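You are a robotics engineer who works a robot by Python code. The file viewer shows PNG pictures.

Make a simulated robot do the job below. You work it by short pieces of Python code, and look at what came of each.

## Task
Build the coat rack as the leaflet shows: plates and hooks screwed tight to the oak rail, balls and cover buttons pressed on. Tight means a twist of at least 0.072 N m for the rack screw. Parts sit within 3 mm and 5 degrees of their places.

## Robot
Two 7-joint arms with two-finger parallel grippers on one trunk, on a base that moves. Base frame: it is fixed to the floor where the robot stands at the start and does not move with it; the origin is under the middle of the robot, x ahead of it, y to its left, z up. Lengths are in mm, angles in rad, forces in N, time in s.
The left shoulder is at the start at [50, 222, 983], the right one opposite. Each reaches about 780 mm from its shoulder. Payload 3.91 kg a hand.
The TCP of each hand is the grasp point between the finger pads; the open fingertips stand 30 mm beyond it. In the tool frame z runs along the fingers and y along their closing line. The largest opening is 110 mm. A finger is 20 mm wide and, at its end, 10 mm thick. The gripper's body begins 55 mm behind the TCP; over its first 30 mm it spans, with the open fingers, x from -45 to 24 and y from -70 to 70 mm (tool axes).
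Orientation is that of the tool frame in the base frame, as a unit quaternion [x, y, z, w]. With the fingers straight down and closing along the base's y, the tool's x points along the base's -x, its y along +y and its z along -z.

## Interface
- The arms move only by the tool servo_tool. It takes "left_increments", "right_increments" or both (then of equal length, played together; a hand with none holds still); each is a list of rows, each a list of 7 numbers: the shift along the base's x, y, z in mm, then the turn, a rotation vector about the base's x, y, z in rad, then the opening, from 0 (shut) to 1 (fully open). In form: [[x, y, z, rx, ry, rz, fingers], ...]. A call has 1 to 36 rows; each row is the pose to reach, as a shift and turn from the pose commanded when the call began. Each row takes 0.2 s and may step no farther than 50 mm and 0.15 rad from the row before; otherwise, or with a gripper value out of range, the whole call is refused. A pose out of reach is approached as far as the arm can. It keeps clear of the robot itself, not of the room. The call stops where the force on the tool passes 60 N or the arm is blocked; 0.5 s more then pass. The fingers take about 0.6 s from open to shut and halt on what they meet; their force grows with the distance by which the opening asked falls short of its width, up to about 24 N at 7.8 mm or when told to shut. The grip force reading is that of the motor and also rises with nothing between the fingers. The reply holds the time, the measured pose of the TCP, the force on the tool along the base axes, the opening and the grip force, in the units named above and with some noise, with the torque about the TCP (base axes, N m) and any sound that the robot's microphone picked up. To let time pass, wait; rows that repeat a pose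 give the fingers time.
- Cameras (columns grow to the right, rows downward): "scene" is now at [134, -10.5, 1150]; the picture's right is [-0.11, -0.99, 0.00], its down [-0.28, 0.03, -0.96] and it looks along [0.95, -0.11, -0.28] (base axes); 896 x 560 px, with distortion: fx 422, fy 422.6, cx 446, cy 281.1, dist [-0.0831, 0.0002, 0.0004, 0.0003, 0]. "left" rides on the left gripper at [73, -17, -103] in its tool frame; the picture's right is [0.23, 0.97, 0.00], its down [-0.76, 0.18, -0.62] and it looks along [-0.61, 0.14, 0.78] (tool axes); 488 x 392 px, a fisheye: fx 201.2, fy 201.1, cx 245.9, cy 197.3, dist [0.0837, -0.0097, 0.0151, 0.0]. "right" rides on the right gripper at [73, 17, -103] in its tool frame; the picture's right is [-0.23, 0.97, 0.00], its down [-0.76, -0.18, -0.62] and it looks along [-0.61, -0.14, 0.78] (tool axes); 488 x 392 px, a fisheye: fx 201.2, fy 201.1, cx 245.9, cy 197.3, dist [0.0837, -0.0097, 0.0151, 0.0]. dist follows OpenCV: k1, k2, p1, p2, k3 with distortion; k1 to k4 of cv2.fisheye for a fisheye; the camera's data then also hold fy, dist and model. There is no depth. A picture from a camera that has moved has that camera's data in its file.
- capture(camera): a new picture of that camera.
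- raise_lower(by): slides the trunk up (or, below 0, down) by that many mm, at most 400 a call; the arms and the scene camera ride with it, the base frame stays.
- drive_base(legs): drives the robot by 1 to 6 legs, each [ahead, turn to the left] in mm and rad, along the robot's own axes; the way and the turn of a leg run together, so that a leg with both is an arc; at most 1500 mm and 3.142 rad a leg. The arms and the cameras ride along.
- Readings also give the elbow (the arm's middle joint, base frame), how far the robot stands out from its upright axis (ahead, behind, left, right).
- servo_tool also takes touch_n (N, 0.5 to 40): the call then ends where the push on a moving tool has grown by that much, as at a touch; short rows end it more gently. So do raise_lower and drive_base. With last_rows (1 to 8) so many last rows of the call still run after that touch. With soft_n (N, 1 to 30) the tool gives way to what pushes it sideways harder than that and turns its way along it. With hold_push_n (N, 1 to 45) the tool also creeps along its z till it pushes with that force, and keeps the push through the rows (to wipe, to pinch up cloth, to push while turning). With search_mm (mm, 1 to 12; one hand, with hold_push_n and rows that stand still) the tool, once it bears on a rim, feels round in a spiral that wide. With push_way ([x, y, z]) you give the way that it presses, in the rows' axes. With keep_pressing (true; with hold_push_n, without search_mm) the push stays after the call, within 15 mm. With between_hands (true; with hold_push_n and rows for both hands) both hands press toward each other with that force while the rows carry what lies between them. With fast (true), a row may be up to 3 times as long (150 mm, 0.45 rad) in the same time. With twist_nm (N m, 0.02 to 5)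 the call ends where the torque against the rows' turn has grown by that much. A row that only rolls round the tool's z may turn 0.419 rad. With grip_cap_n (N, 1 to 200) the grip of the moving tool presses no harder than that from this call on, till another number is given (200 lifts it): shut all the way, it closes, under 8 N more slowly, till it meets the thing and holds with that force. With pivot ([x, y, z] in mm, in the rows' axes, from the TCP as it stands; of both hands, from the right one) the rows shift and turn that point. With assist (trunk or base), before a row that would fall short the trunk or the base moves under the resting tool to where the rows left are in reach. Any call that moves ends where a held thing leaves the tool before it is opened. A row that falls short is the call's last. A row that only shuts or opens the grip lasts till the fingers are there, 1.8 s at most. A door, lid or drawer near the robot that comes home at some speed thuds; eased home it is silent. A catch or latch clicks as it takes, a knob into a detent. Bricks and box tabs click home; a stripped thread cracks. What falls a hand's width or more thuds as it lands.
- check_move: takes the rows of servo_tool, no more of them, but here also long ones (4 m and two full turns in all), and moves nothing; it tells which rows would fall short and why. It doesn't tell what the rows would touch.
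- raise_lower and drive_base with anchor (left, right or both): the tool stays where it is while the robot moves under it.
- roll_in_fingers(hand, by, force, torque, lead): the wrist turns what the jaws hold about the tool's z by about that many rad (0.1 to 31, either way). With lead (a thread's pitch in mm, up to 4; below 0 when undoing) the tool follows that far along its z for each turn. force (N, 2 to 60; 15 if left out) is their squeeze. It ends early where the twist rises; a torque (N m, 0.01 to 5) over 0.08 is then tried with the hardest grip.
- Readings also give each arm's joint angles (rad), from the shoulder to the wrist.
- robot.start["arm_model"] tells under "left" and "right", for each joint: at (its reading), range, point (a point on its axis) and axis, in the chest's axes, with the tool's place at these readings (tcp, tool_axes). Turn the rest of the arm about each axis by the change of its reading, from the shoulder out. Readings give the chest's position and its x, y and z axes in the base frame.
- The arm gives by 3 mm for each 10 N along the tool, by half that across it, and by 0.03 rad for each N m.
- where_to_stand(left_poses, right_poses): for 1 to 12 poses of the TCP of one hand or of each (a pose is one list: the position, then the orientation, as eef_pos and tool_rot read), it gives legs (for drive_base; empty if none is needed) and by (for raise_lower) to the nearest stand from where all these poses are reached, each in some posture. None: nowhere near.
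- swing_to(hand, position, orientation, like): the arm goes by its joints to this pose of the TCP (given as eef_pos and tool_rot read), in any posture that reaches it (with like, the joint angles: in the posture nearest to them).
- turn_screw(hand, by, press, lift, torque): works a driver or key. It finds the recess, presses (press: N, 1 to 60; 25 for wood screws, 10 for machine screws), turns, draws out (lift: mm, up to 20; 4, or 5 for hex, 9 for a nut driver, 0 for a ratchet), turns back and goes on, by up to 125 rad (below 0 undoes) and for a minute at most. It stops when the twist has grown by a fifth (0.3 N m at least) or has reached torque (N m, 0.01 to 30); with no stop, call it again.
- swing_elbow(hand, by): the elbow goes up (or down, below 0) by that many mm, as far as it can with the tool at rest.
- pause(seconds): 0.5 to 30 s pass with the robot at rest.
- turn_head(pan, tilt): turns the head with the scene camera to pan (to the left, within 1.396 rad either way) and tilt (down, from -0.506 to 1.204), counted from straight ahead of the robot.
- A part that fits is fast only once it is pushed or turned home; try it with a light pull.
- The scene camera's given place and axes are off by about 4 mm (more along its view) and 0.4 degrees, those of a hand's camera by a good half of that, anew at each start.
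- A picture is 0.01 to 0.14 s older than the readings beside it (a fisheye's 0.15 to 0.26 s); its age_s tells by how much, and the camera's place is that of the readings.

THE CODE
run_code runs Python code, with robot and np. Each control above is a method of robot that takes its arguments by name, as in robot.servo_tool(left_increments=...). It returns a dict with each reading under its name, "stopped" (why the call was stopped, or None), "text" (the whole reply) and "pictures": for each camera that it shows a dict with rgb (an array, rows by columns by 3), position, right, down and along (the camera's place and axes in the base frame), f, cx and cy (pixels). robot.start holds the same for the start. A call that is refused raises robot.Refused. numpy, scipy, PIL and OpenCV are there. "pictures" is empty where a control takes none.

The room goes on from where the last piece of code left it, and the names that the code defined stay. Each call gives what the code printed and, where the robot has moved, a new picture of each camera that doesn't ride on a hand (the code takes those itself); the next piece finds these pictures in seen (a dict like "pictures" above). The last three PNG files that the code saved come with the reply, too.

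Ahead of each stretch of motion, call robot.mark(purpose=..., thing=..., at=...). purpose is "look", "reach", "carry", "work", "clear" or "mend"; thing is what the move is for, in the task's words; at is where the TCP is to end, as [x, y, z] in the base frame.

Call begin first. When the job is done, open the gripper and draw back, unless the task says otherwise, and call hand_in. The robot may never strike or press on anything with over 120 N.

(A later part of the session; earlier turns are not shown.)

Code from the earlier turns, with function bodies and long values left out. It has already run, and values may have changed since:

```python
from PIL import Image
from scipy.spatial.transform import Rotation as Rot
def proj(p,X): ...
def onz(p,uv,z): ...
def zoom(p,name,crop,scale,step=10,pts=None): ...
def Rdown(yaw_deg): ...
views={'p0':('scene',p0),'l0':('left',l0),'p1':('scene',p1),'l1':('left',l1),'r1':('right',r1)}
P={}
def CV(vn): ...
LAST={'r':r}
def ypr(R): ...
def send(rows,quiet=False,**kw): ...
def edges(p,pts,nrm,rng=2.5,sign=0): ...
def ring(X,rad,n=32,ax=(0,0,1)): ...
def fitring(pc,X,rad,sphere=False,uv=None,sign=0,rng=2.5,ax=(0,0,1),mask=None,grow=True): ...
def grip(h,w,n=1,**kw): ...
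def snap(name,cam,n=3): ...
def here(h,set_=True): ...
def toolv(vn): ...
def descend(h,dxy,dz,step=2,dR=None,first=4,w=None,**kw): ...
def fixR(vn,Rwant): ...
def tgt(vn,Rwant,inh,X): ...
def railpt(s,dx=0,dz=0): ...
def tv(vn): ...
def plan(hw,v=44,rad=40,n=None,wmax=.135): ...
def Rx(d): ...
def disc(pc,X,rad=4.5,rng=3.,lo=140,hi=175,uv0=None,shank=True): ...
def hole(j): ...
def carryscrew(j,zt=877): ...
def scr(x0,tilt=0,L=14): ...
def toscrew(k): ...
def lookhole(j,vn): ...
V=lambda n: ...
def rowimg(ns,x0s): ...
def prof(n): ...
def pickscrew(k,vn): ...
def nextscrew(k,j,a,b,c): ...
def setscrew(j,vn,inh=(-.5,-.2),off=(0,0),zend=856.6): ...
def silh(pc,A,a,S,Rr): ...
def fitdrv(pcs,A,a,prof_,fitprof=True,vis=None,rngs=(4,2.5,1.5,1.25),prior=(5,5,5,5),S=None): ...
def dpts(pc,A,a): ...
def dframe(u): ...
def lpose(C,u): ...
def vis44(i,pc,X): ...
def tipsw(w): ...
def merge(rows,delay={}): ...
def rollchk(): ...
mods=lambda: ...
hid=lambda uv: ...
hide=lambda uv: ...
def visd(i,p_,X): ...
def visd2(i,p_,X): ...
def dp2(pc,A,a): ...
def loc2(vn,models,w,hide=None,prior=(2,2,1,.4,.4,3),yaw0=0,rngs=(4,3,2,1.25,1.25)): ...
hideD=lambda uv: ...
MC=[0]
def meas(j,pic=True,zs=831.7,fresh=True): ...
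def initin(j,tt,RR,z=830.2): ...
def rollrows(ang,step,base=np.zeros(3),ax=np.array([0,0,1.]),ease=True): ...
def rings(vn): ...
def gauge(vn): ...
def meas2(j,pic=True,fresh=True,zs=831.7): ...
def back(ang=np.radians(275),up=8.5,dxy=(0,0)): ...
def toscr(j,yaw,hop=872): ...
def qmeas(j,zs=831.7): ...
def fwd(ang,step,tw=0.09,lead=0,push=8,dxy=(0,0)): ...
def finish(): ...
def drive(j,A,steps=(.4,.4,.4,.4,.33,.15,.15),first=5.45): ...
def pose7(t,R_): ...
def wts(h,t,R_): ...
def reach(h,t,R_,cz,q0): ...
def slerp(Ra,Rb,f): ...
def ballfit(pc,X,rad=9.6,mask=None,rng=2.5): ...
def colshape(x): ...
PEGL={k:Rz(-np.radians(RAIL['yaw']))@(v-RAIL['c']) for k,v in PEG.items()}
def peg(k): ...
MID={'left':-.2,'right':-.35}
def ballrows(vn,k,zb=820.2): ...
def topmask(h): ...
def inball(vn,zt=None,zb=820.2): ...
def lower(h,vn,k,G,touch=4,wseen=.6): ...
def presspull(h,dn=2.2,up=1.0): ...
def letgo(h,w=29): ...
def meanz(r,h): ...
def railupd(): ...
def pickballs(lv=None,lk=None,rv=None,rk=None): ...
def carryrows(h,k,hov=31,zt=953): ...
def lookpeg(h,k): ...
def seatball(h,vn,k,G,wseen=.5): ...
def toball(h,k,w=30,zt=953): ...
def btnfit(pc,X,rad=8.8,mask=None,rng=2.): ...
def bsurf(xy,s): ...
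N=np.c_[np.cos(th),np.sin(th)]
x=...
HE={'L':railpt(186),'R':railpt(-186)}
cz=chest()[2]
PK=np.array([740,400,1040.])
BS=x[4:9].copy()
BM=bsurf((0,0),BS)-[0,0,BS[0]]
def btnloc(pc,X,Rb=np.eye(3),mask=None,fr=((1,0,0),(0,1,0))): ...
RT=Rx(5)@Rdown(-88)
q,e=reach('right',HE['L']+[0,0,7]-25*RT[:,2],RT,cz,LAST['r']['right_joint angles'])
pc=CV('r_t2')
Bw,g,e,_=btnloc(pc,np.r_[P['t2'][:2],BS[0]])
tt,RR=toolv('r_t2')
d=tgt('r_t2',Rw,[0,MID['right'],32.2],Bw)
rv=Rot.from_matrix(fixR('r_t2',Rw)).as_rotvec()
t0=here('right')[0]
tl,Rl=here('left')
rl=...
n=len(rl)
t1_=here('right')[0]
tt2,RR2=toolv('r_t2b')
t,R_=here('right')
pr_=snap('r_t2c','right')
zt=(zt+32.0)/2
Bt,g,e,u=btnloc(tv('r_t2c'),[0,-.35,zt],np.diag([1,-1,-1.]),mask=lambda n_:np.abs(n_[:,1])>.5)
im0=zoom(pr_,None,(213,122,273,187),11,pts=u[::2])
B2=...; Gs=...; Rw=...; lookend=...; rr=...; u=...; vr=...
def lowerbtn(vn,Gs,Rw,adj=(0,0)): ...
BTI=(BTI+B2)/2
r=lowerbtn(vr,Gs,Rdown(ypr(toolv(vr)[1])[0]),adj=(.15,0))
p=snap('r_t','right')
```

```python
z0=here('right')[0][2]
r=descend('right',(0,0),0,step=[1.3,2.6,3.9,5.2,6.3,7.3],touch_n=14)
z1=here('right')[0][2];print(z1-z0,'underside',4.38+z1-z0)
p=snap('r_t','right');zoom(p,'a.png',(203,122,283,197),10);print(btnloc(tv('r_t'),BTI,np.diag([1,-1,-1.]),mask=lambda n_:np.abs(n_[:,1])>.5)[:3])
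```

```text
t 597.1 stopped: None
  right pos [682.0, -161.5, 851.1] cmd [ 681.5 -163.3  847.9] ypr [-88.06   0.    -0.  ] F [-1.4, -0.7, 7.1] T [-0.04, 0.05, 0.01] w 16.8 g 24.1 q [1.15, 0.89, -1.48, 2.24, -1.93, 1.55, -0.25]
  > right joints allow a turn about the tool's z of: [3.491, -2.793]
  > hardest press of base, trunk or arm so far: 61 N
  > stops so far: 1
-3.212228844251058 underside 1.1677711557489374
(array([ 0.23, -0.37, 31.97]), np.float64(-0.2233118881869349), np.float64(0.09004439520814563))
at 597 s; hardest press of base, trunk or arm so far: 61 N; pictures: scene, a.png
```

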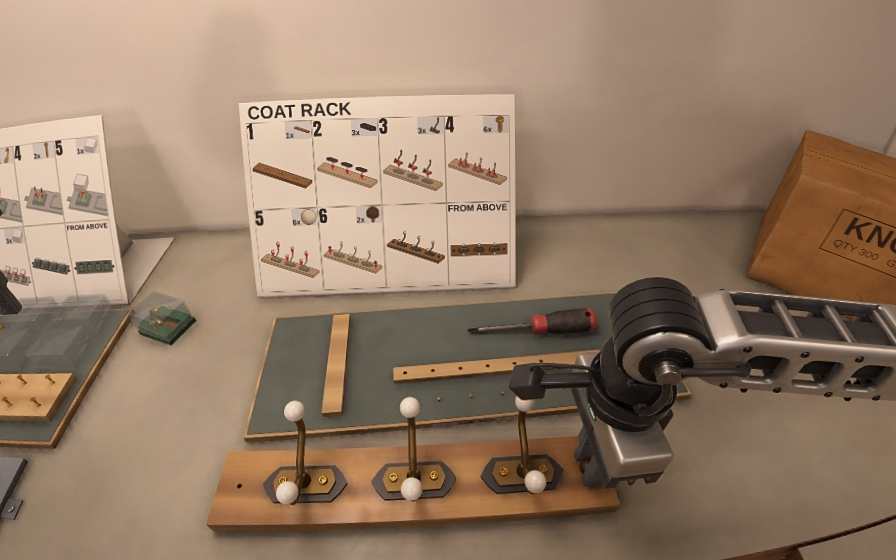

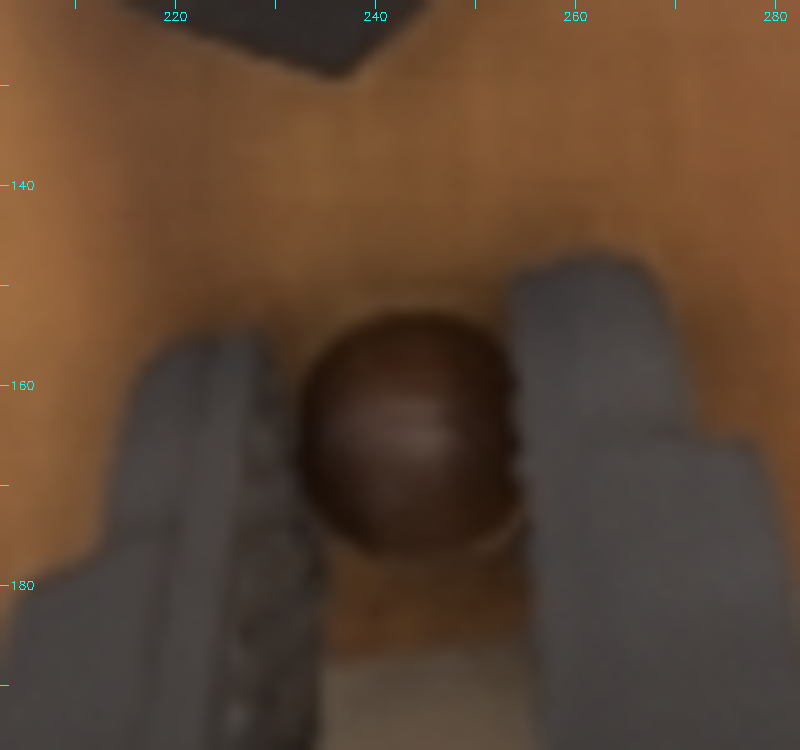

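```python
r=send({'right':np.array([[0,0,-z,0,0,0,0] for z in(1.3,2.6,3.8,4.2,4.2)])})
z2=here('right')[0][2];print(z2-z0,'underside',4.38+z2-z0,meanz(r,'right'))
p=snap('r_t','right');zoom(p,'a.png',(203,122,283,197),10);print(btnloc(tv('r_t'),BTI,np.diag([1,-1,-1.]),mask=lambda n_:np.abs(n_[:,1])>.5)[:3])
loc2('r_t',mods(),17,lambda uv:np.hypot(uv[:,0]-244,uv[:,1]-165)<15,prior=(1,1,1.5,.25,.25,.4),rngs=(3,2,1.25,1.25));print(toolv('r_t')[0])
```

```text
t 598.2 stopped: None
  right pos [682.7, -162.7, 850.1] cmd [ 682.1 -163.2  847.8] ypr [-88.06   0.    -0.  ] F [-0.9, -2.7, 15.8] T [-0.05, 0.15, -0.02] w 16.8 g 24.2 q [1.15, 0.88, -1.48, 2.24, -1.93, 1.54, -0.26]
  > right joints allow a turn about the tool's z of: [3.491, -2.793]
  > heard: snap
  > hardest press of base, trunk or arm so far: 61 N
  > stops so far: 1
Traceback (most recent call last):
  File "code155", line 2, in <module>
    z2=here('right')[0][2];print(z2-z0,'underside',4.38+z2-z0,meanz(r,'right'))
                                                              ~~~~~^^^^^^^^^^^
  File "code139", line 1, in meanz
    def meanz(r,h): return eval([l for l in r['text'].split('\n') if l.startswith(h+'_mean force')][0].split(':')[1])[2]
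                                ~~~~~~~~~~~~~~~~~~~~~~~~~~~~~~~~~~~~~~~~~~~~~~~~~~~~~~~~~~~~~~~~~~~^^^
IndexError: list index out of range
at 598 s; hardest press of base, trunk or arm so far: 61 N; pictures: scene
```

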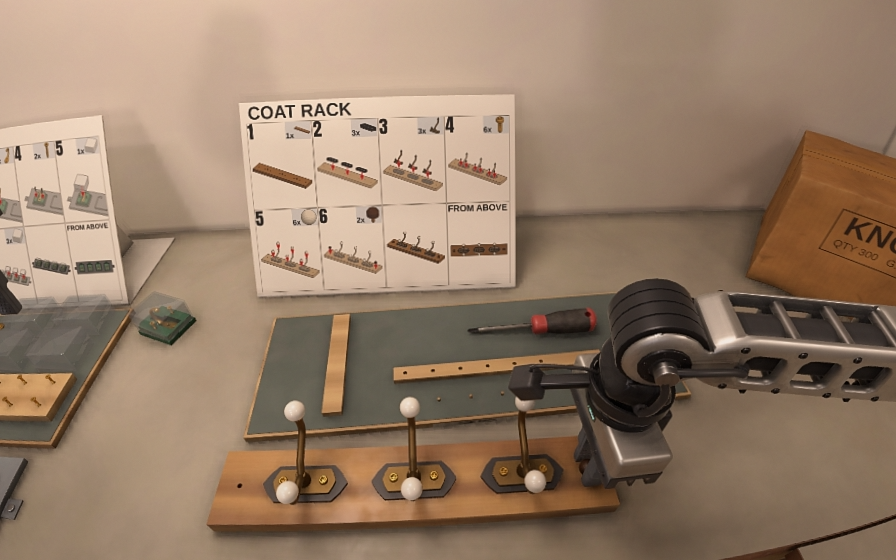

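```python
z2=here('right')[0][2];print(z2-z0)
up=11.5+(z2-z0)+1.1
r=send({'right':np.array([[0,0,up*.7,0,0,0,0]]+[[0,0,up,0,0,0,0]]*3)})
print(here('right')[0][2]-z0,r['text'].split('\n')[-8:])
p=snap('r_t','right');zoom(p,'a.png',(203,122,283,197),10);
loc2('r_t',mods(),17,lambda uv:np.hypot(uv[:,0]-244,uv[:,1]-165)<15,prior=(1,1,1.5,.25,.25,.4),rngs=(3,2,1.25,1.25));print(toolv('r_t')[0])
```

```text
-5.0504325985959895
t 599.1 stopped: None
  right pos [682.7, -162.7, 850.1] cmd [ 682.1 -163.3  857.7] ypr [-88.06   0.    -0.  ] F [0.6, 0.1, -3.4] T [-0.02, -0.02, 0.02] w 16.8 g 23.7 q [1.15, 0.88, -1.48, 2.24, -1.93, 1.54, -0.25]
  > right joints allow a turn about the tool's z of: [3.491, -2.793]
  > hardest press of base, trunk or arm so far: 61 N
  > stops so far: 1
-4.677979966265525 ['trunk travel left (down, up): [-379.0, 104.0]', 'robot x, y, heading: [361.9, -1.3, 0.002]', 'stands out: [435.0, 293.0, 571.0, 501.0]', 'chest position: [365.1, -0.0, 1136.1]', 'chest axes: [[1.0, 0.0017, -0.0002], [-0.0017, 1.0, 0.0], [0.0002, 0.0, 1.0]]', 'head pan, tilt: [-0.049, 0.719]', 'hardest press of base, trunk or arm so far: 61 N', 'stops so far: 1']
r_t loc [-1.54  0.91 -0.03 -0.04 -0.06  0.02] res 0.172 101
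[ 682.72 -163.43  850.55]
at 599 s; hardest press of base, trunk or arm so far: 61 N; pictures: scene, a.png
```

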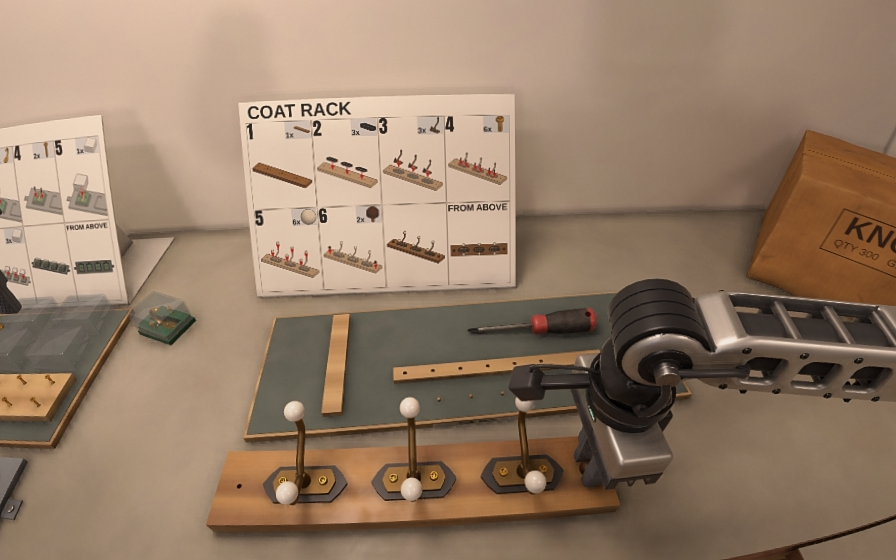

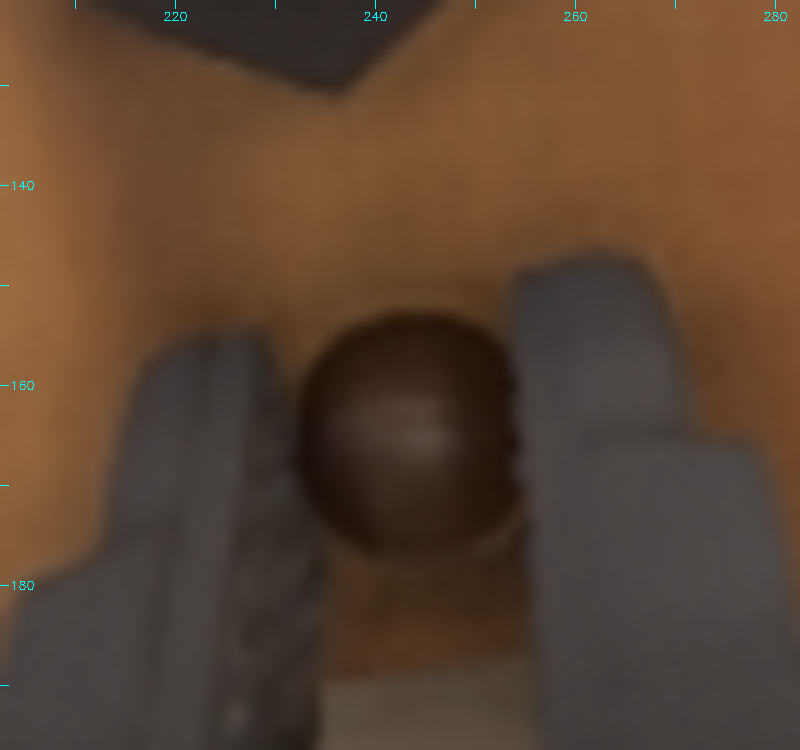

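```python
robot.mark(purpose='clear',thing='cover button',at=[float(x_) for x_ in here('right')[0]]);r=letgo('right',27)
RT=Rdown(-88)@Rot.from_rotvec([0,np.radians(5),0]).as_matrix();print(RT[:,2])
t,R_=here('right');B1=np.r_[P['t1'][:2],BS[0]];G1=B1-RT@np.array([0,MID['right'],32.7]);H1=G1+[0,0,28]
rr=plan({'right':[(t+[0,0,34],R_,27),(H1+[-8,4,6],RT,28),(H1,RT,28)]},v=34,rad=16)['right']
robot.mark(purpose='reach',thing='cover button',at=[float(x_) for x_ in G1]);r=send({'right':np.vstack([rr,rr[-1:]])})
sn=railupd();pr_=snap('r_t1','right');loc2('r_t1',mods(),28,prior=(.7,.7,.5,.15,.15,.25),rngs=(3,2,1.25,1.25));tt,RR=toolv('r_t1');print(tt,ypr(RR),ypr(RT))
Bw,g,e,u=btnloc(CV('r_t1'),B1);print(Bw,B1,g,e)
zoom(pr_,'a.png',(100,90,300,220),6,pts=u[::2]);
```

```text
[-0.    0.09 -1.  ]
t 601.7 stopped: None
  right pos [796.6, -218.2, 883.7] cmd [ 795.6 -219.4  883.1] ypr [-88.13  -0.08   4.86] F [-0.4, -0.7, 0.4] T [-0.03, 0.0, -0.01] w 27.8 g 0.0 q [1.23, 0.92, -1.35, 1.83, -1.72, 1.5, -0.72]
  > right joints allow a turn about the tool's z of: [3.665, -2.269]
  > hardest press of base, trunk or arm so far: 61 N
  > stops so far: 1
rail moved [-0.47 -0.11  0.  ] -0.18 res 0.18
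r_t1 loc [-0.4   0.89 -0.24  0.03 -0.05  0.  ] res 0.165 92
[ 796.18 -220.16  883.32] [-88.02   0.06   5.01] [-88.01   0.17   5.  ]
[ 794.94 -216.7   822.57] [ 795.15 -216.59  822.57] -0.014992555038741065 0.06170764970873425
at 602 s; hardest press of base, trunk or arm so far: 61 N; pictures: scene, a.png
```

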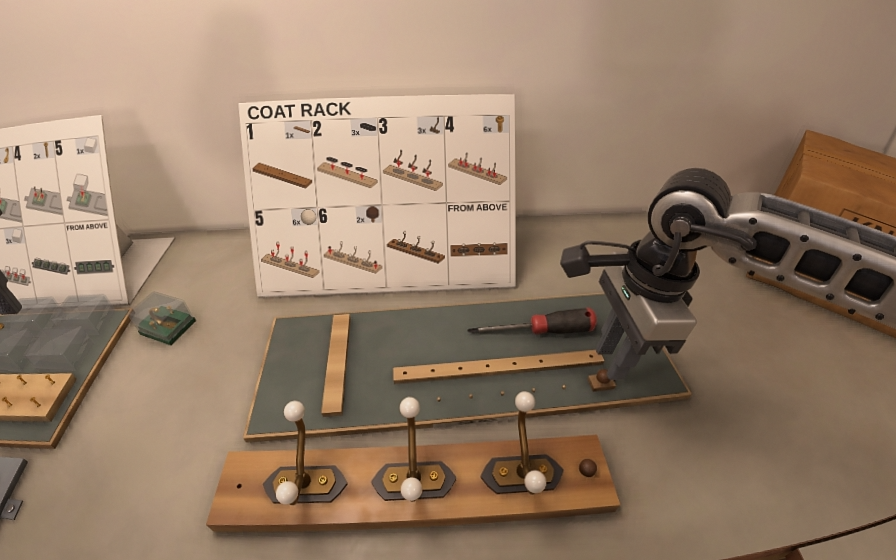

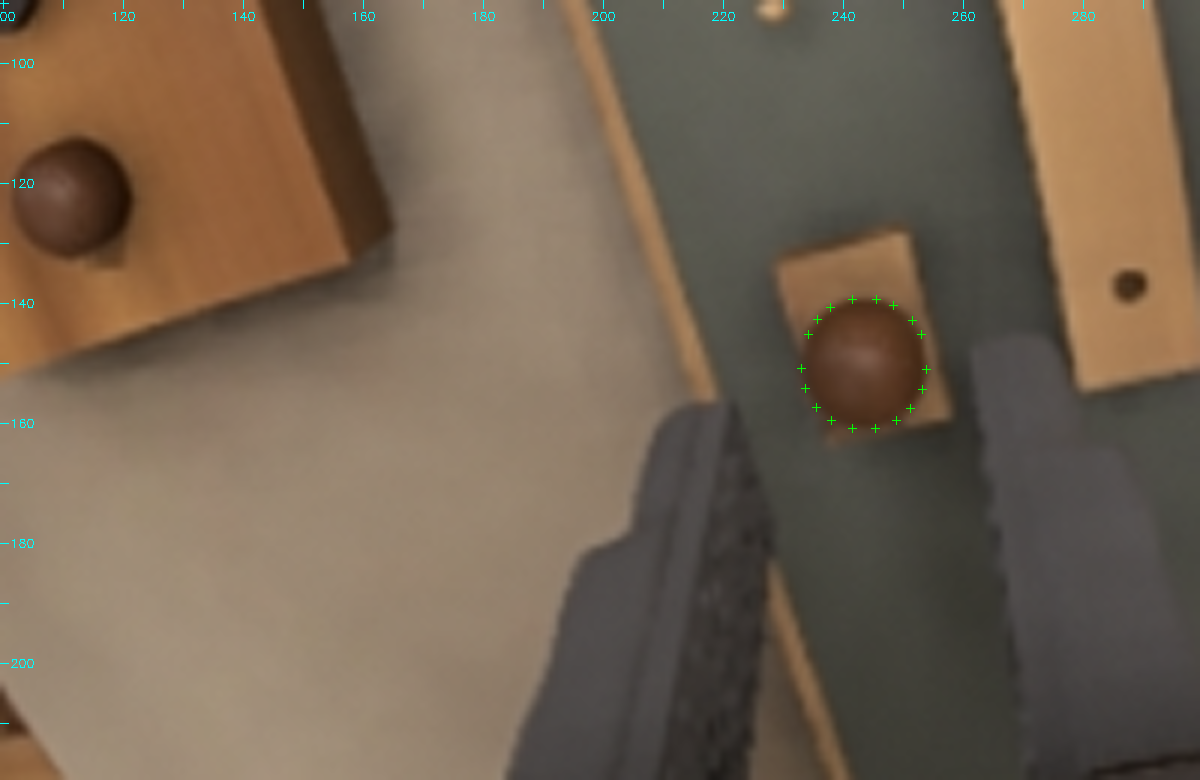

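```python
d=tgt('r_t1',RT,[0,MID['right'],32.7],Bw);rv=Rot.from_matrix(fixR('r_t1',RT)).as_rotvec();print(d);t0=here('right')[0]
r=send({'right':np.array([np.r_[d[:2],d[2]*f,rv,ww/110] for f,ww in((.4,28),(.78,27),(.96,25),(1,22))])},quiet=True)
r=grip('right',0);t,R_=here('right');print(t-t0)
pr_=snap('r_t1c','right');loc2('r_t1c',mods(),17,prior=(.7,.7,.5,.15,.15,.25),rngs=(3,2,1.25,1.25));tt2,RR2=toolv('r_t1c');print(tt2,tt+t-t0,ypr(RR2))
B2,g,e,u=btnloc(CV('r_t1c'),Bw,mask=lambda n_:np.abs(n_[:,1])>.5);BTI=RR2.T@(B2-tt2);RBT=RR2.T.copy();print(B2,BTI,g,e)
zoom(pr_,'a.png',(200,125,290,205),9,pts=u[::2]);
T=railpt(186)+[0,0,27.5]-RT@BTI
rr=plan({'right':[(t+[0,0,40],R_,0),(np.array([775,-150,965.]),RT,0),(np.array([690,160,968.]),RT,0),(np.r_[T[:2],945],RT,0),(T,RT,0)]},v=44,rad=24)['right'];rr=np.vstack([rr,rr[-1:]])
print(len(rr),robot.check_move(right_increments=np.vstack([rr,rr[-1]+[0,0,-33,0,0,0,0]]).round(4).tolist())['text'])
bl=[peg(k)+[0,0,8.7] for k in PEGL]
for e_ in rr:
    c=t+e_[:3];seg=[c+RT@[0,0,z] for z in np.arange(0,45,4)];print(c.round(0),round(min(np.linalg.norm(s_-b) for s_ in seg for b in bl)),end='; ')
```

```text
[ -0.8    0.62 -28.17]
t 603.3 stopped: None
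  right pos [794.8, -218.8, 855.1] cmd [ 795.  -218.6  854.9] ypr [-87.99   0.49   4.94] F [1.0, 0.5, 0.1] T [0.0, -0.05, 0.01] w 16.5 g 23.6 q [1.18, 0.91, -1.38, 1.81, -1.77, 1.45, -0.73]
  > right joints allow a turn about the tool's z of: [3.665, -2.269]
  > hardest press of base, trunk or arm so far: 61 N
  > stops so far: 1
[ -0.91   0.46 -28.28]
r_t1c loc [-0.24  0.54 -0.07  0.02 -0.03 -0.02] res 0.144 77
[ 795.12 -219.35  854.87] [ 795.28 -219.7   855.04] [-88.02   0.48   4.9 ]
[ 795.16 -216.74  822.57] [-0.16  0.3  32.41] -0.09476298182606357 0.07126553102511513
17 every row is in reach
[ 795. -219.  878.] 148; [ 789. -200.  914.] 126; [ 781. -171.  944.] 96; [ 771. -136.  964.] 68; [760. -95. 966.] 46; [749. -54. 966.] 56; [738. -14. 966.] 44; [726.  27. 967.] 27; [715.  68. 967.] 56; [704. 109. 968.] 40; [693. 150. 967.] 41; [683. 188. 954.] 67; [679. 206. 918.] 78; [679. 206. 891.] 76; [679. 206. 880.] 75; [679. 206. 879.] 75; [679. 206. 879.] 75;
at 603 s; hardest press of base, trunk or arm so far: 61 N; pictures: scene, a.png
```

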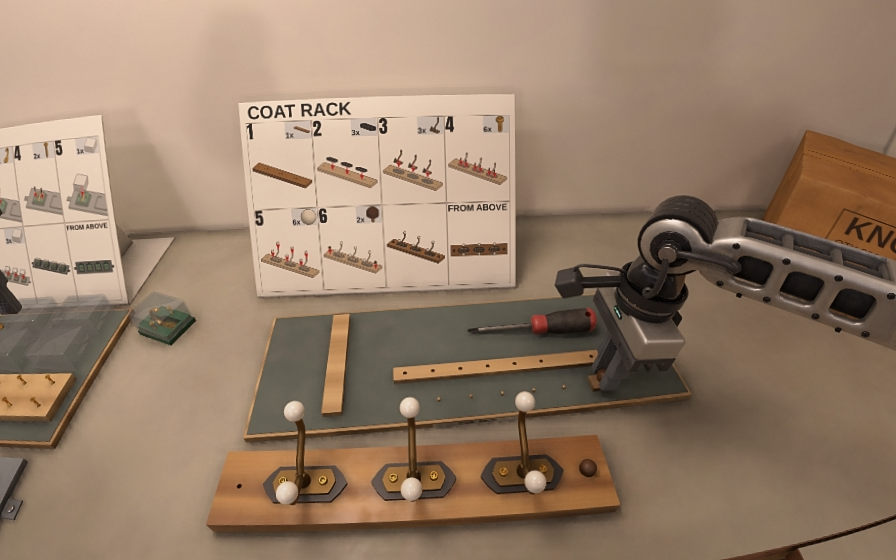

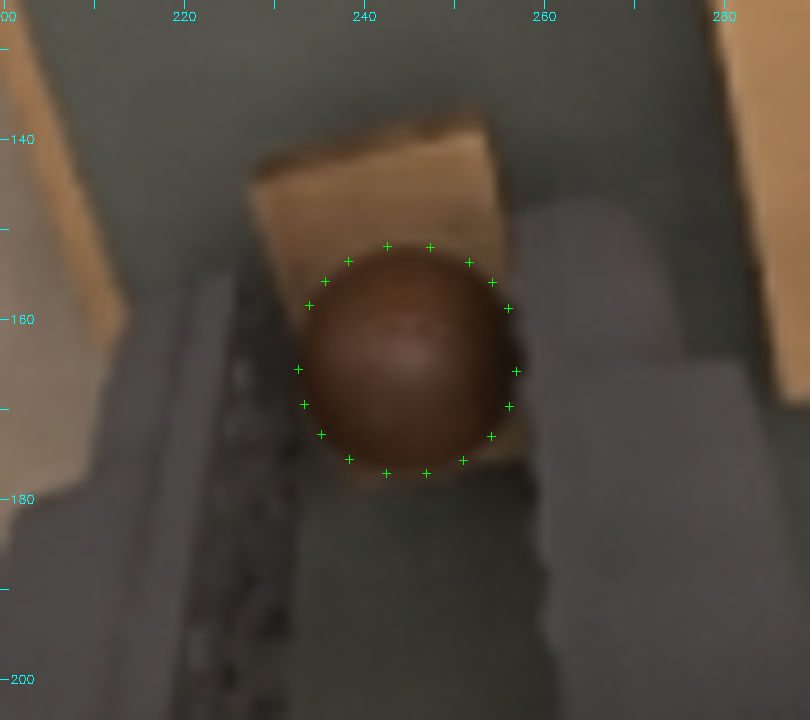

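```python
rr=np.vstack([[0,0,9,0,0,0,0],rr])
robot.mark(purpose='carry',thing='cover button',at=[float(x_) for x_ in T]);r=send({'right':rr});print(r['right_elbow'])
vr,Gs,B2,im1=lookend(186,RBT)
Image.fromarray(im1).save('a.png')
```

```text
t 607.1 stopped: None
  right pos [680.8, 206.1, 879.0] cmd [678.6 205.9 878.9] ypr [-87.98   0.25   5.02] F [0.4, -1.3, 0.4] T [0.03, -0.06, 0.04] w 16.5 g 23.7 q [1.34, -0.35, -1.59, 1.27, -1.8, 1.48, 0.03]
  > right joints allow a turn about the tool's z of: [2.967, -2.967]
  > hardest press of base, trunk or arm so far: 61 N
  > stops so far: 1
[678.1, -97.9, 1074.8]
re53 loc [ 1.46  0.89  0.13  0.02 -0.07 -0.18] res 0.128 43
 tcp [678.57 204.49 878.87] [-87.97   0.21   5.01] in tool now [-0.41 -0.51 32.41] -0.11 0.1 hole [678.86 208.61 819.13] seen [0.15 0.24 0.  ] -0.29 button-hole [-0.25 -1.68 27.44]
at 607 s; hardest press of base, trunk or arm so far: 61 N; pictures: scene, a.png
```

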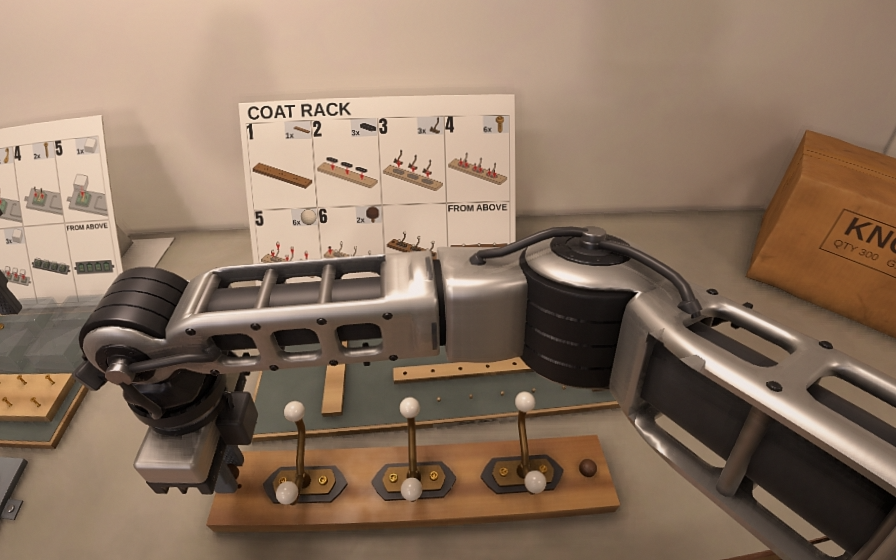

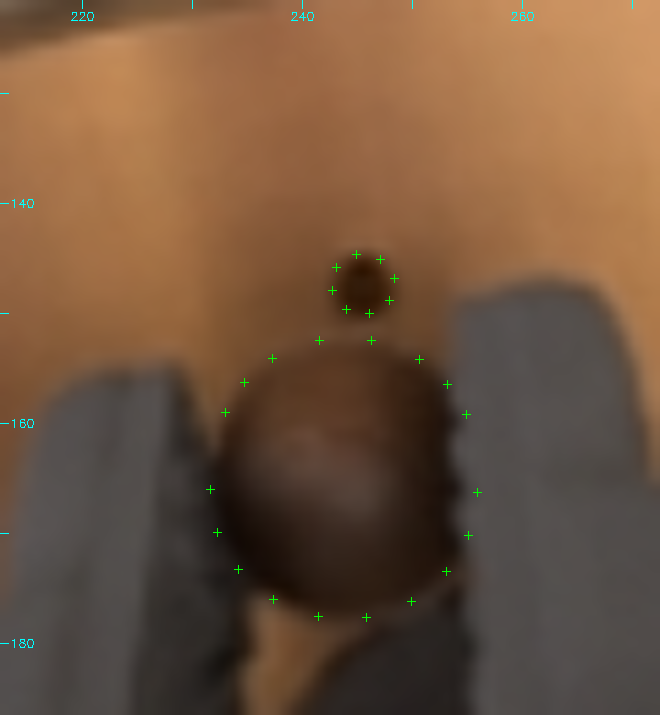

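```python
BTI=np.array([-.35,-.38,32.41])
r=lowerbtn(vr,Gs,RT)
p=snap('r_t','right');zoom(p,'a.png',(203,122,283,197),10);print(btnloc(tv('r_t'),BTI,RBT,mask=lambda n_:np.abs(n_[:,1])>.5)[:3])
```

```text
move [  0.91   1.9  -27.42]
t 610.2 stopped: stopped in row 12 (right hand): the force on the tool changed by as much as was asked; the commanded pose now lies on the row's line, as far along as the tool got
  right pos [680.4, 206.8, 854.5] cmd [680.4 206.8 854.5] ypr [-88.15   0.24   5.02] F [0.1, 0.3, -0.8] T [-0.03, 0.01, -0.05] w 16.5 g 24.1 q [1.3, -0.36, -1.63, 1.24, -1.82, 1.44, 0.01]
  > right joints allow a turn about the tool's z of: [2.967, -2.967]
  > hardest press of base, trunk or arm so far: 61 N
  > stops so far: 1
  > stopped in row 12 (right hand): the force on the tool changed by as much as was asked; the commanded pose now lies on the row's line, as far along as the tool got
went [ -0.18   1.62 -23.9 ] underside over rail 3.52
(array([-0.23, -0.51, 32.41]), np.float64(-0.16514203241958547), np.float64(0.057117805152072036))
at 610 s; hardest press of base, trunk or arm so far: 61 N; pictures: scene, a.png
```

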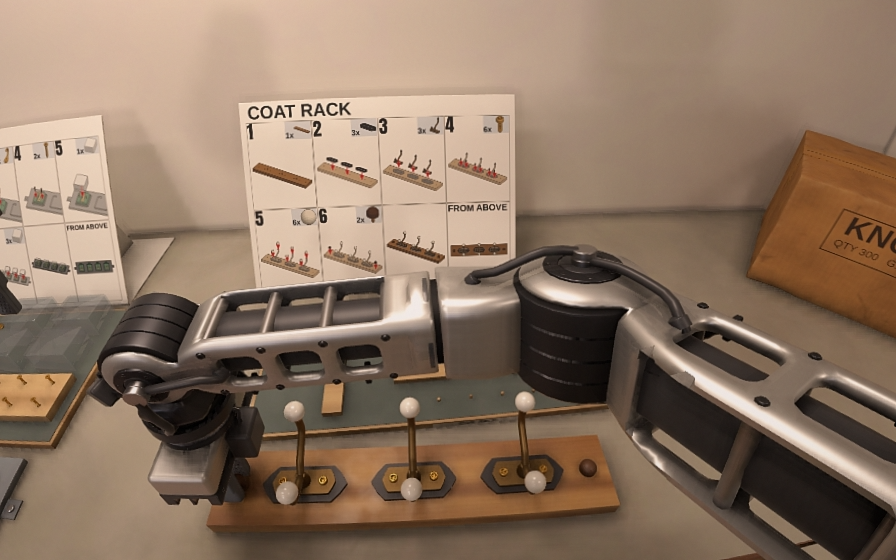

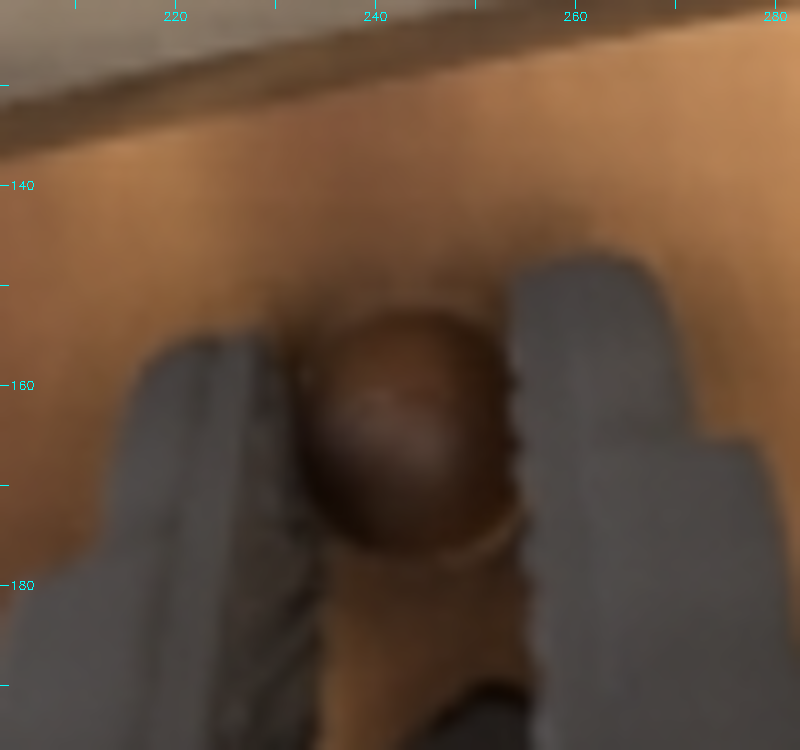

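```python
z0=here('right')[0][2]
r=send({'right':np.array([[0,0,-z,0,0,0,0] for z in(1.6,3.2,4.8,6.4,8,9.4,10.4,10.6)])})
z2=here('right')[0][2];print(z2-z0)
if 'snap' in r['text']:
    up=10.6+(z2-z0)+.9
    r=send({'right':np.array([[0,0,up*.7,0,0,0,0]]+[[0,0,up,0,0,0,0]]*3)});print(here('right')[0][2]-z0)
p=snap('r_t','right');zoom(p,'a.png',(203,122,283,197),10);print(btnloc(tv('r_t'),BTI,RBT,mask=lambda n_:np.abs(n_[:,1])>.5)[:3])
```

```text
t 611.8 stopped: None
  right pos [680.1, 206.4, 850.0] cmd [679.8 207.  844.5] ypr [-88.14   0.16   4.94] F [-0.1, -3.2, 13.0] T [-0.09, 0.01, 0.02] w 16.5 g 24.1 q [1.29, -0.36, -1.64, 1.23, -1.83, 1.43, 0.01]
  > right joints allow a turn about the tool's z of: [2.967, -2.967]
  > hardest press of base, trunk or arm so far: 61 N
  > stops so far: 1
-3.9435353548301464
(array([-0.17, -0.52, 32.41]), np.float64(-0.10165230451260175), np.float64(0.11806147672694486))
at 612 s; hardest press of base, trunk or arm so far: 61 N; pictures: scene, a.png
```

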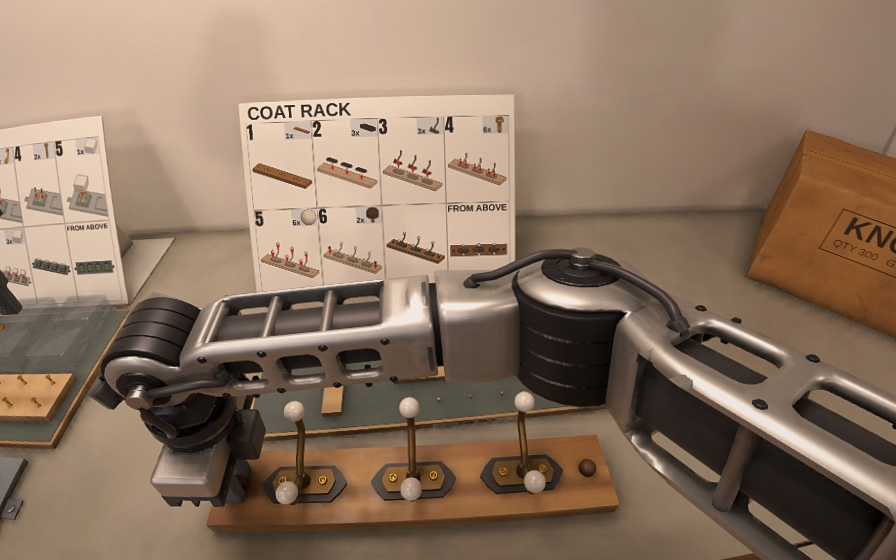

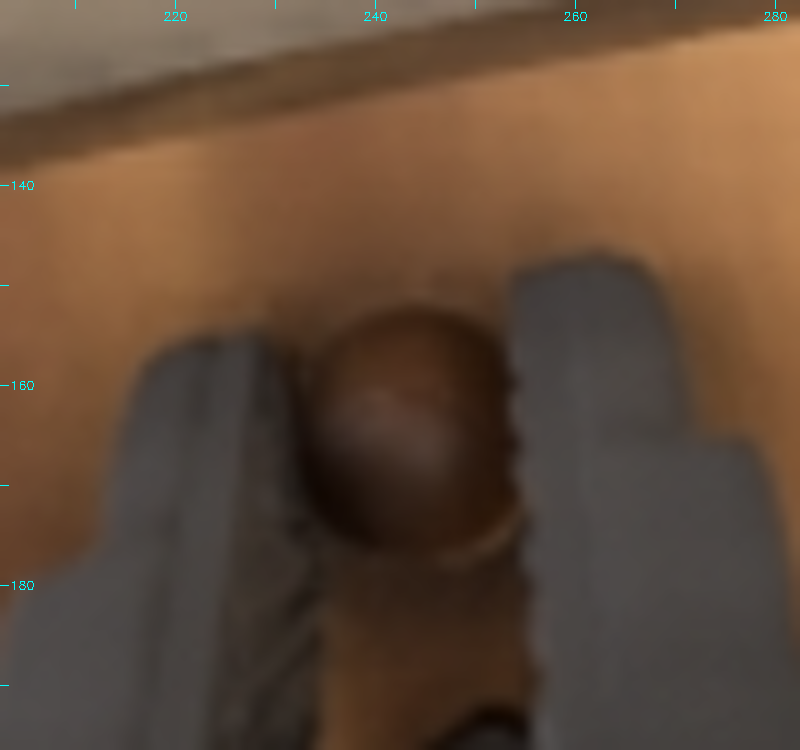

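```python
r=send({'right':np.array([[0,-.4,-z,0,0,0,0] for z in(1.2,2.2,2.4)])})
z2=here('right')[0][2];print(z2-z0)
if 'snap' in r['text']:
    up=13.0+(z2-z0)+.7
    r=send({'right':np.array([[0,0,up*.7,0,0,0,0]]+[[0,0,up,0,0,0,0]]*3)});print(here('right')[0][2]-z0)
p=snap('r_t','right');zoom(p,'a.png',(203,122,283,197),10);print(btnloc(tv('r_t'),BTI,RBT,mask=lambda n_:np.abs(n_[:,1])>.5)[:3])
```

```text
t 612.6 stopped: None
  right pos [680.0, 206.4, 850.0] cmd [680.3 207.  848.8] ypr [-88.14   0.16   4.94] F [-0.8, -4.7, 21.0] T [-0.17, 0.03, -0.03] w 16.5 g 24.2 q [1.29, -0.36, -1.64, 1.23, -1.83, 1.43, 0.01]
  > right joints allow a turn about the tool's z of: [2.967, -2.967]
  > hardest press of base, trunk or arm so far: 61 N
  > stops so far: 1
-4.574288253059194
(array([-0.16, -0.55, 32.41]), np.float64(-0.10592830458545456), np.float64(0.1108534589477004))
at 613 s; hardest press of base, trunk or arm so far: 61 N; pictures: scene, a.png
```

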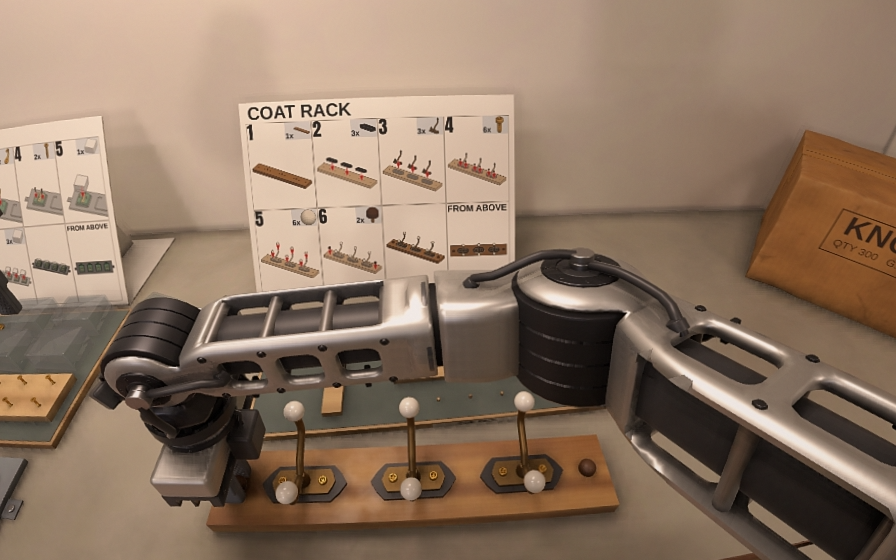

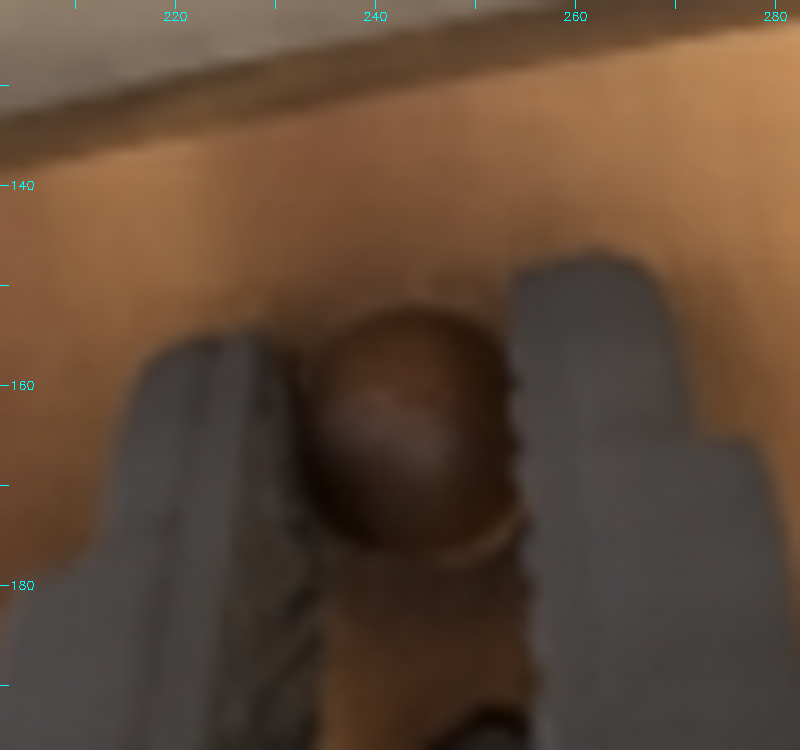

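```python
robot.mark(purpose='mend',thing='cover button',at=[float(x_) for x_ in here('right')[0]])
r=send({'right':np.array([[0,.4,6,0,0,0,0],[0,.4,8.6,0,0,0,0],[0,.4,8.6,0,0,0,22/110],[0,.4,10.3,0,0,0,22/110],[0,.4,10.3,0,0,0,22/110]])})
print(here('right')[0]-[0,0,z0])
p=snap('r_t','right');loc2('r_t',mods(),22,lambda uv:np.hypot(uv[:,0]-244,uv[:,1]-165)<15,prior=(1,1,1.,.25,.25,.4),rngs=(3,2,1.25,1.25));print(toolv('r_t')[0])
B2,g,e,u=btnloc(tv('r_t'),BTI+[0,0,1.7],RBT,mask=lambda n_:np.abs(n_[:,1])>.3);print(B2,g,e)
zoom(p,'a.png',(203,122,283,197),10,pts=u[::2]);
```

```text
t 614.0 stopped: None
  right pos [679.0, 207.0, 852.8] cmd [680.9 207.3 860.8] ypr [-88.14   0.16   4.94] F [1.1, 0.5, 0.7] T [-0.01, -0.01, 0.0] w 21.8 g 0.0 q [1.3, -0.36, -1.64, 1.24, -1.82, 1.43, 0.01]
  > right joints allow a turn about the tool's z of: [2.967, -2.967]
  > hardest press of base, trunk or arm so far: 61 N
  > stops so far: 1
[679.07 207.26  -1.78]
r_t loc [ 0.41  0.95  0.52  0.03 -0.01 -0.04] res 0.179 23
[678.66 206.31 852.8 ]
[-0.5  -0.09 34.11] -0.15565081241123696 0.15356438428705282
at 614 s; hardest press of base, trunk or arm so far: 61 N; pictures: scene, a.png
```

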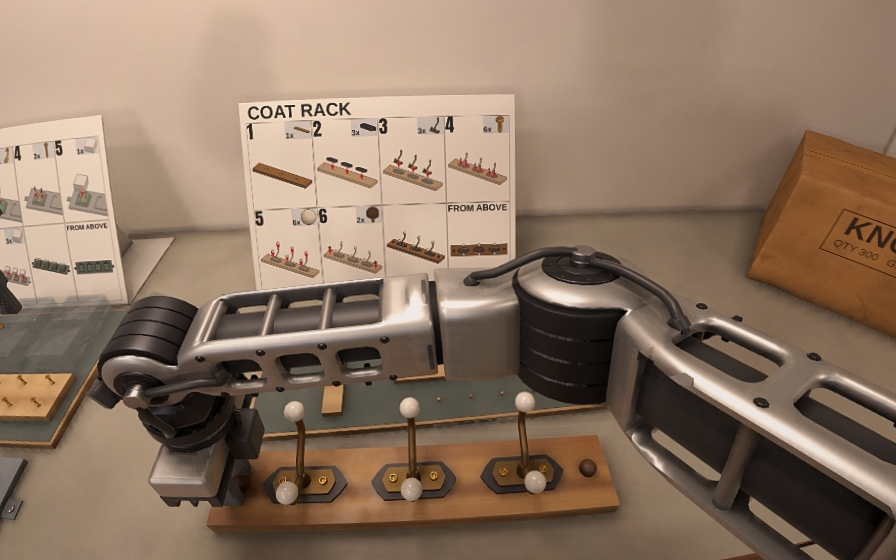

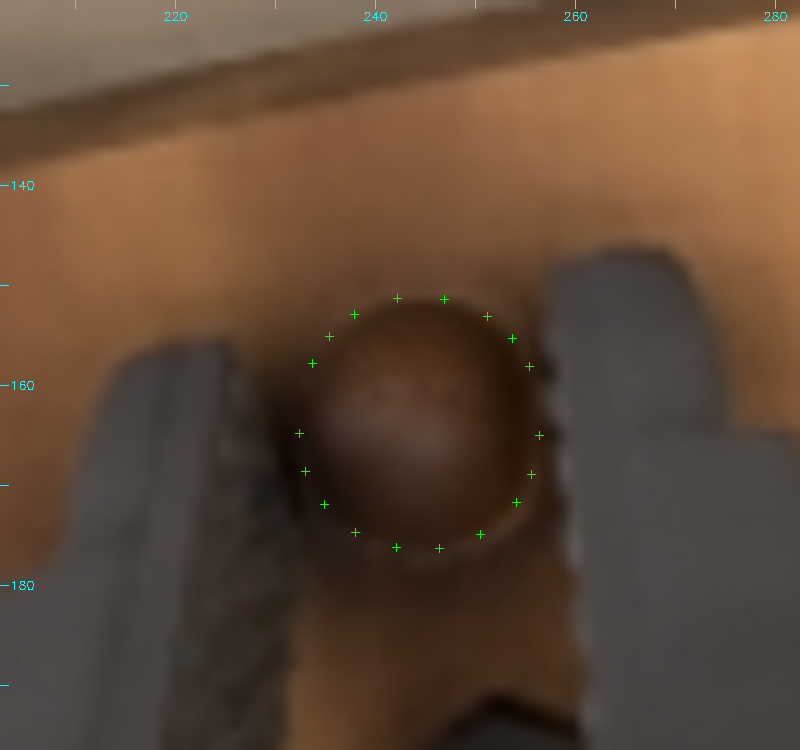

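```python
robot.mark(purpose='work',thing='cover button',at=[679.,206.,851.])
r=send({'right':np.array([[.25,0,-.7,0,0,0,0]])},quiet=True);r=grip('right',0) if r['right_gripper_force']<20 else r
z0=here('right')[0][2];print(z0,r['right_gripper_width'],r['right_gripper_force'])
r=send({'right':np.array([[0,0,-z,0,0,0,0] for z in(1.8,3.6,5.4,7,8,8.2)])})
z2=here('right')[0][2];print(z2-z0)
p=snap('r_t','right');B2,g,e,u=btnloc(tv('r_t'),BTI+[0,0,1.7],RBT,mask=lambda n_:np.abs(n_[:,1])>.5);print(B2,g,e);zoom(p,'a.png',(203,122,283,197),10,pts=u[::2]);
```

```text
852.8692864348434 16.8 24.2
t 615.9 stopped: None
  right pos [680.9, 207.2, 850.8] cmd [679.4 207.3 844.7] ypr [-88.13  -0.     4.94] F [0.3, -2.0, 15.9] T [-0.06, 0.04, 0.02] w 16.8 g 24.3 q [1.29, -0.37, -1.64, 1.23, -1.83, 1.43, 0.01]
  > right joints allow a turn about the tool's z of: [2.967, -2.967]
  > heard: snap
  > hardest press of base, trunk or arm so far: 61 N
  > stops so far: 1
-1.9459257703049389
[-0.37 -0.46 34.11] -0.17287533683343212 0.13792410776593617
at 616 s; hardest press of base, trunk or arm so far: 61 N; pictures: scene, a.png
```

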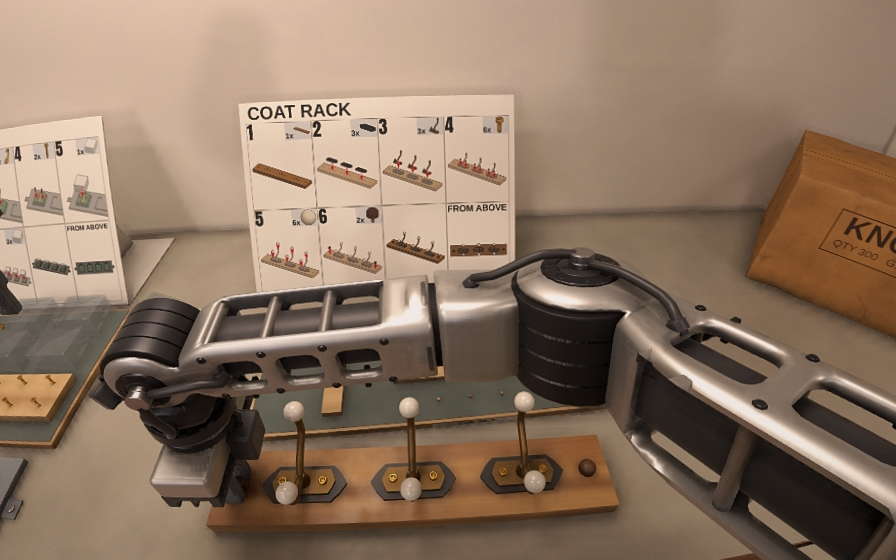

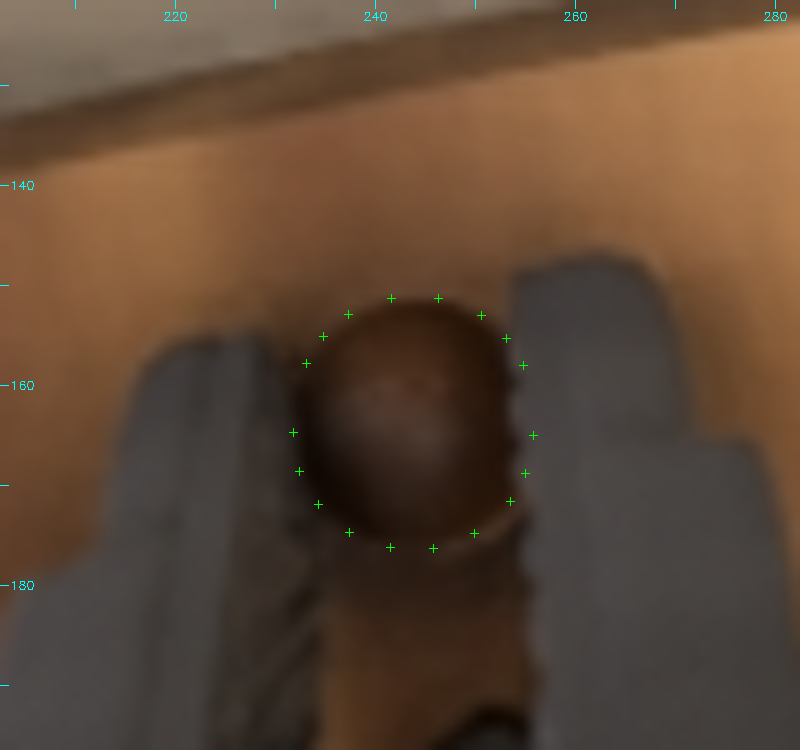

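```python
up=8.2+(z2-z0)+1.0
r=send({'right':np.array([[0,0,up*.7,0,0,0,0]]+[[0,0,up,0,0,0,0]]*3)});print(here('right')[0][2]-z0)
if r['right_wrist_force'][2]<-1.3:
    PKR=np.array([730,-330,1040.]);robot.mark(purpose='clear',thing='cover button',at=[float(x_) for x_ in PKR])
    r=letgo('right',28);t,R_=here('right')
    rr=plan({'right':[(t+[0,0,30],R_,28),(t+[0,-4,112],R_,30),(np.array([705,0,1010.]),Rdown(-88),45),(PKR,Rdown(-88),60)]},v=44,rad=30)['right'];rr=np.vstack([rr,rr[-1:]])
    print(robot.check_move(right_increments=rr.round(4).tolist())['text'])
    r=send({'right':rr})
    sn=railupd();zoom(views[sn][1],'a.png',(190,370,640,550),3)
```

```text
t 616.8 stopped: None
  right pos [681.0, 207.3, 850.8] cmd [679.7 207.9 858.2] ypr [-88.14   0.08   4.86] F [0.4, 0.3, 0.3] T [-0.01, 0.01, 0.01] w 16.8 g 24.3 q [1.3, -0.36, -1.64, 1.23, -1.82, 1.43, 0.01]
  > right joints allow a turn about the tool's z of: [2.967, -2.967]
  > hardest press of base, trunk or arm so far: 61 N
  > stops so far: 1
-1.8552351110645304
at 617 s; hardest press of base, trunk or arm so far: 61 N; pictures: scene
```

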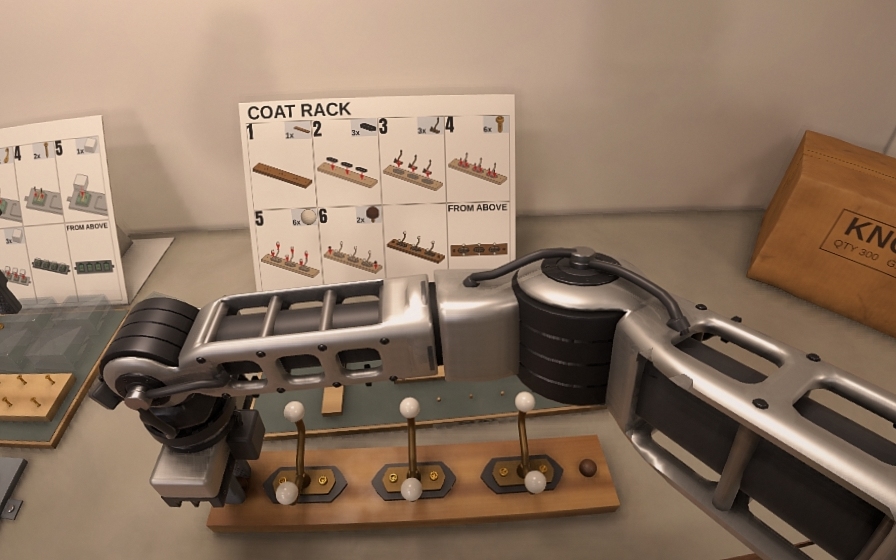

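```python
r=send({'right':np.array([[0,0,1.2,0,0,0,0]]*3)});print(here('right')[0][2]-z0,meanz(r,'right'))
if meanz(r,'right')<-1.3:
    PKR=np.array([730,-330,1040.]);robot.mark(purpose='clear',thing='cover button',at=[float(x_) for x_ in PKR])
    r=letgo('right',28);t,R_=here('right')
    rr=plan({'right':[(t+[0,0,30],R_,28),(t+[0,-4,112],R_,30),(np.array([705,0,1010.]),Rdown(-88),45),(PKR,Rdown(-88),60)]},v=44,rad=30)['right'];rr=np.vstack([rr,rr[-1:]])
    print(robot.check_move(right_increments=rr.round(4).tolist())['text'])
    r=send({'right':rr})
    sn=railupd();zoom(views[sn][1],'a.png',(190,370,640,550),3)
```

```text
t 618.0 stopped: None
  right pos [681.0, 207.3, 851.0] cmd [679.7 207.  852.2] ypr [-88.14   0.08   4.86] F [0.1, 0.9, -2.0] T [0.03, 0.0, 0.03] w 16.8 g 24.1 q [1.3, -0.36, -1.64, 1.23, -1.82, 1.43, 0.01]
  > right joints allow a turn about the tool's z of: [2.967, -2.967]
  > hardest press of base, trunk or arm so far: 61 N
  > stops so far: 1
-1.4811780114201838 -0.5
at 618 s; hardest press of base, trunk or arm so far: 61 N; pictures: scene
```

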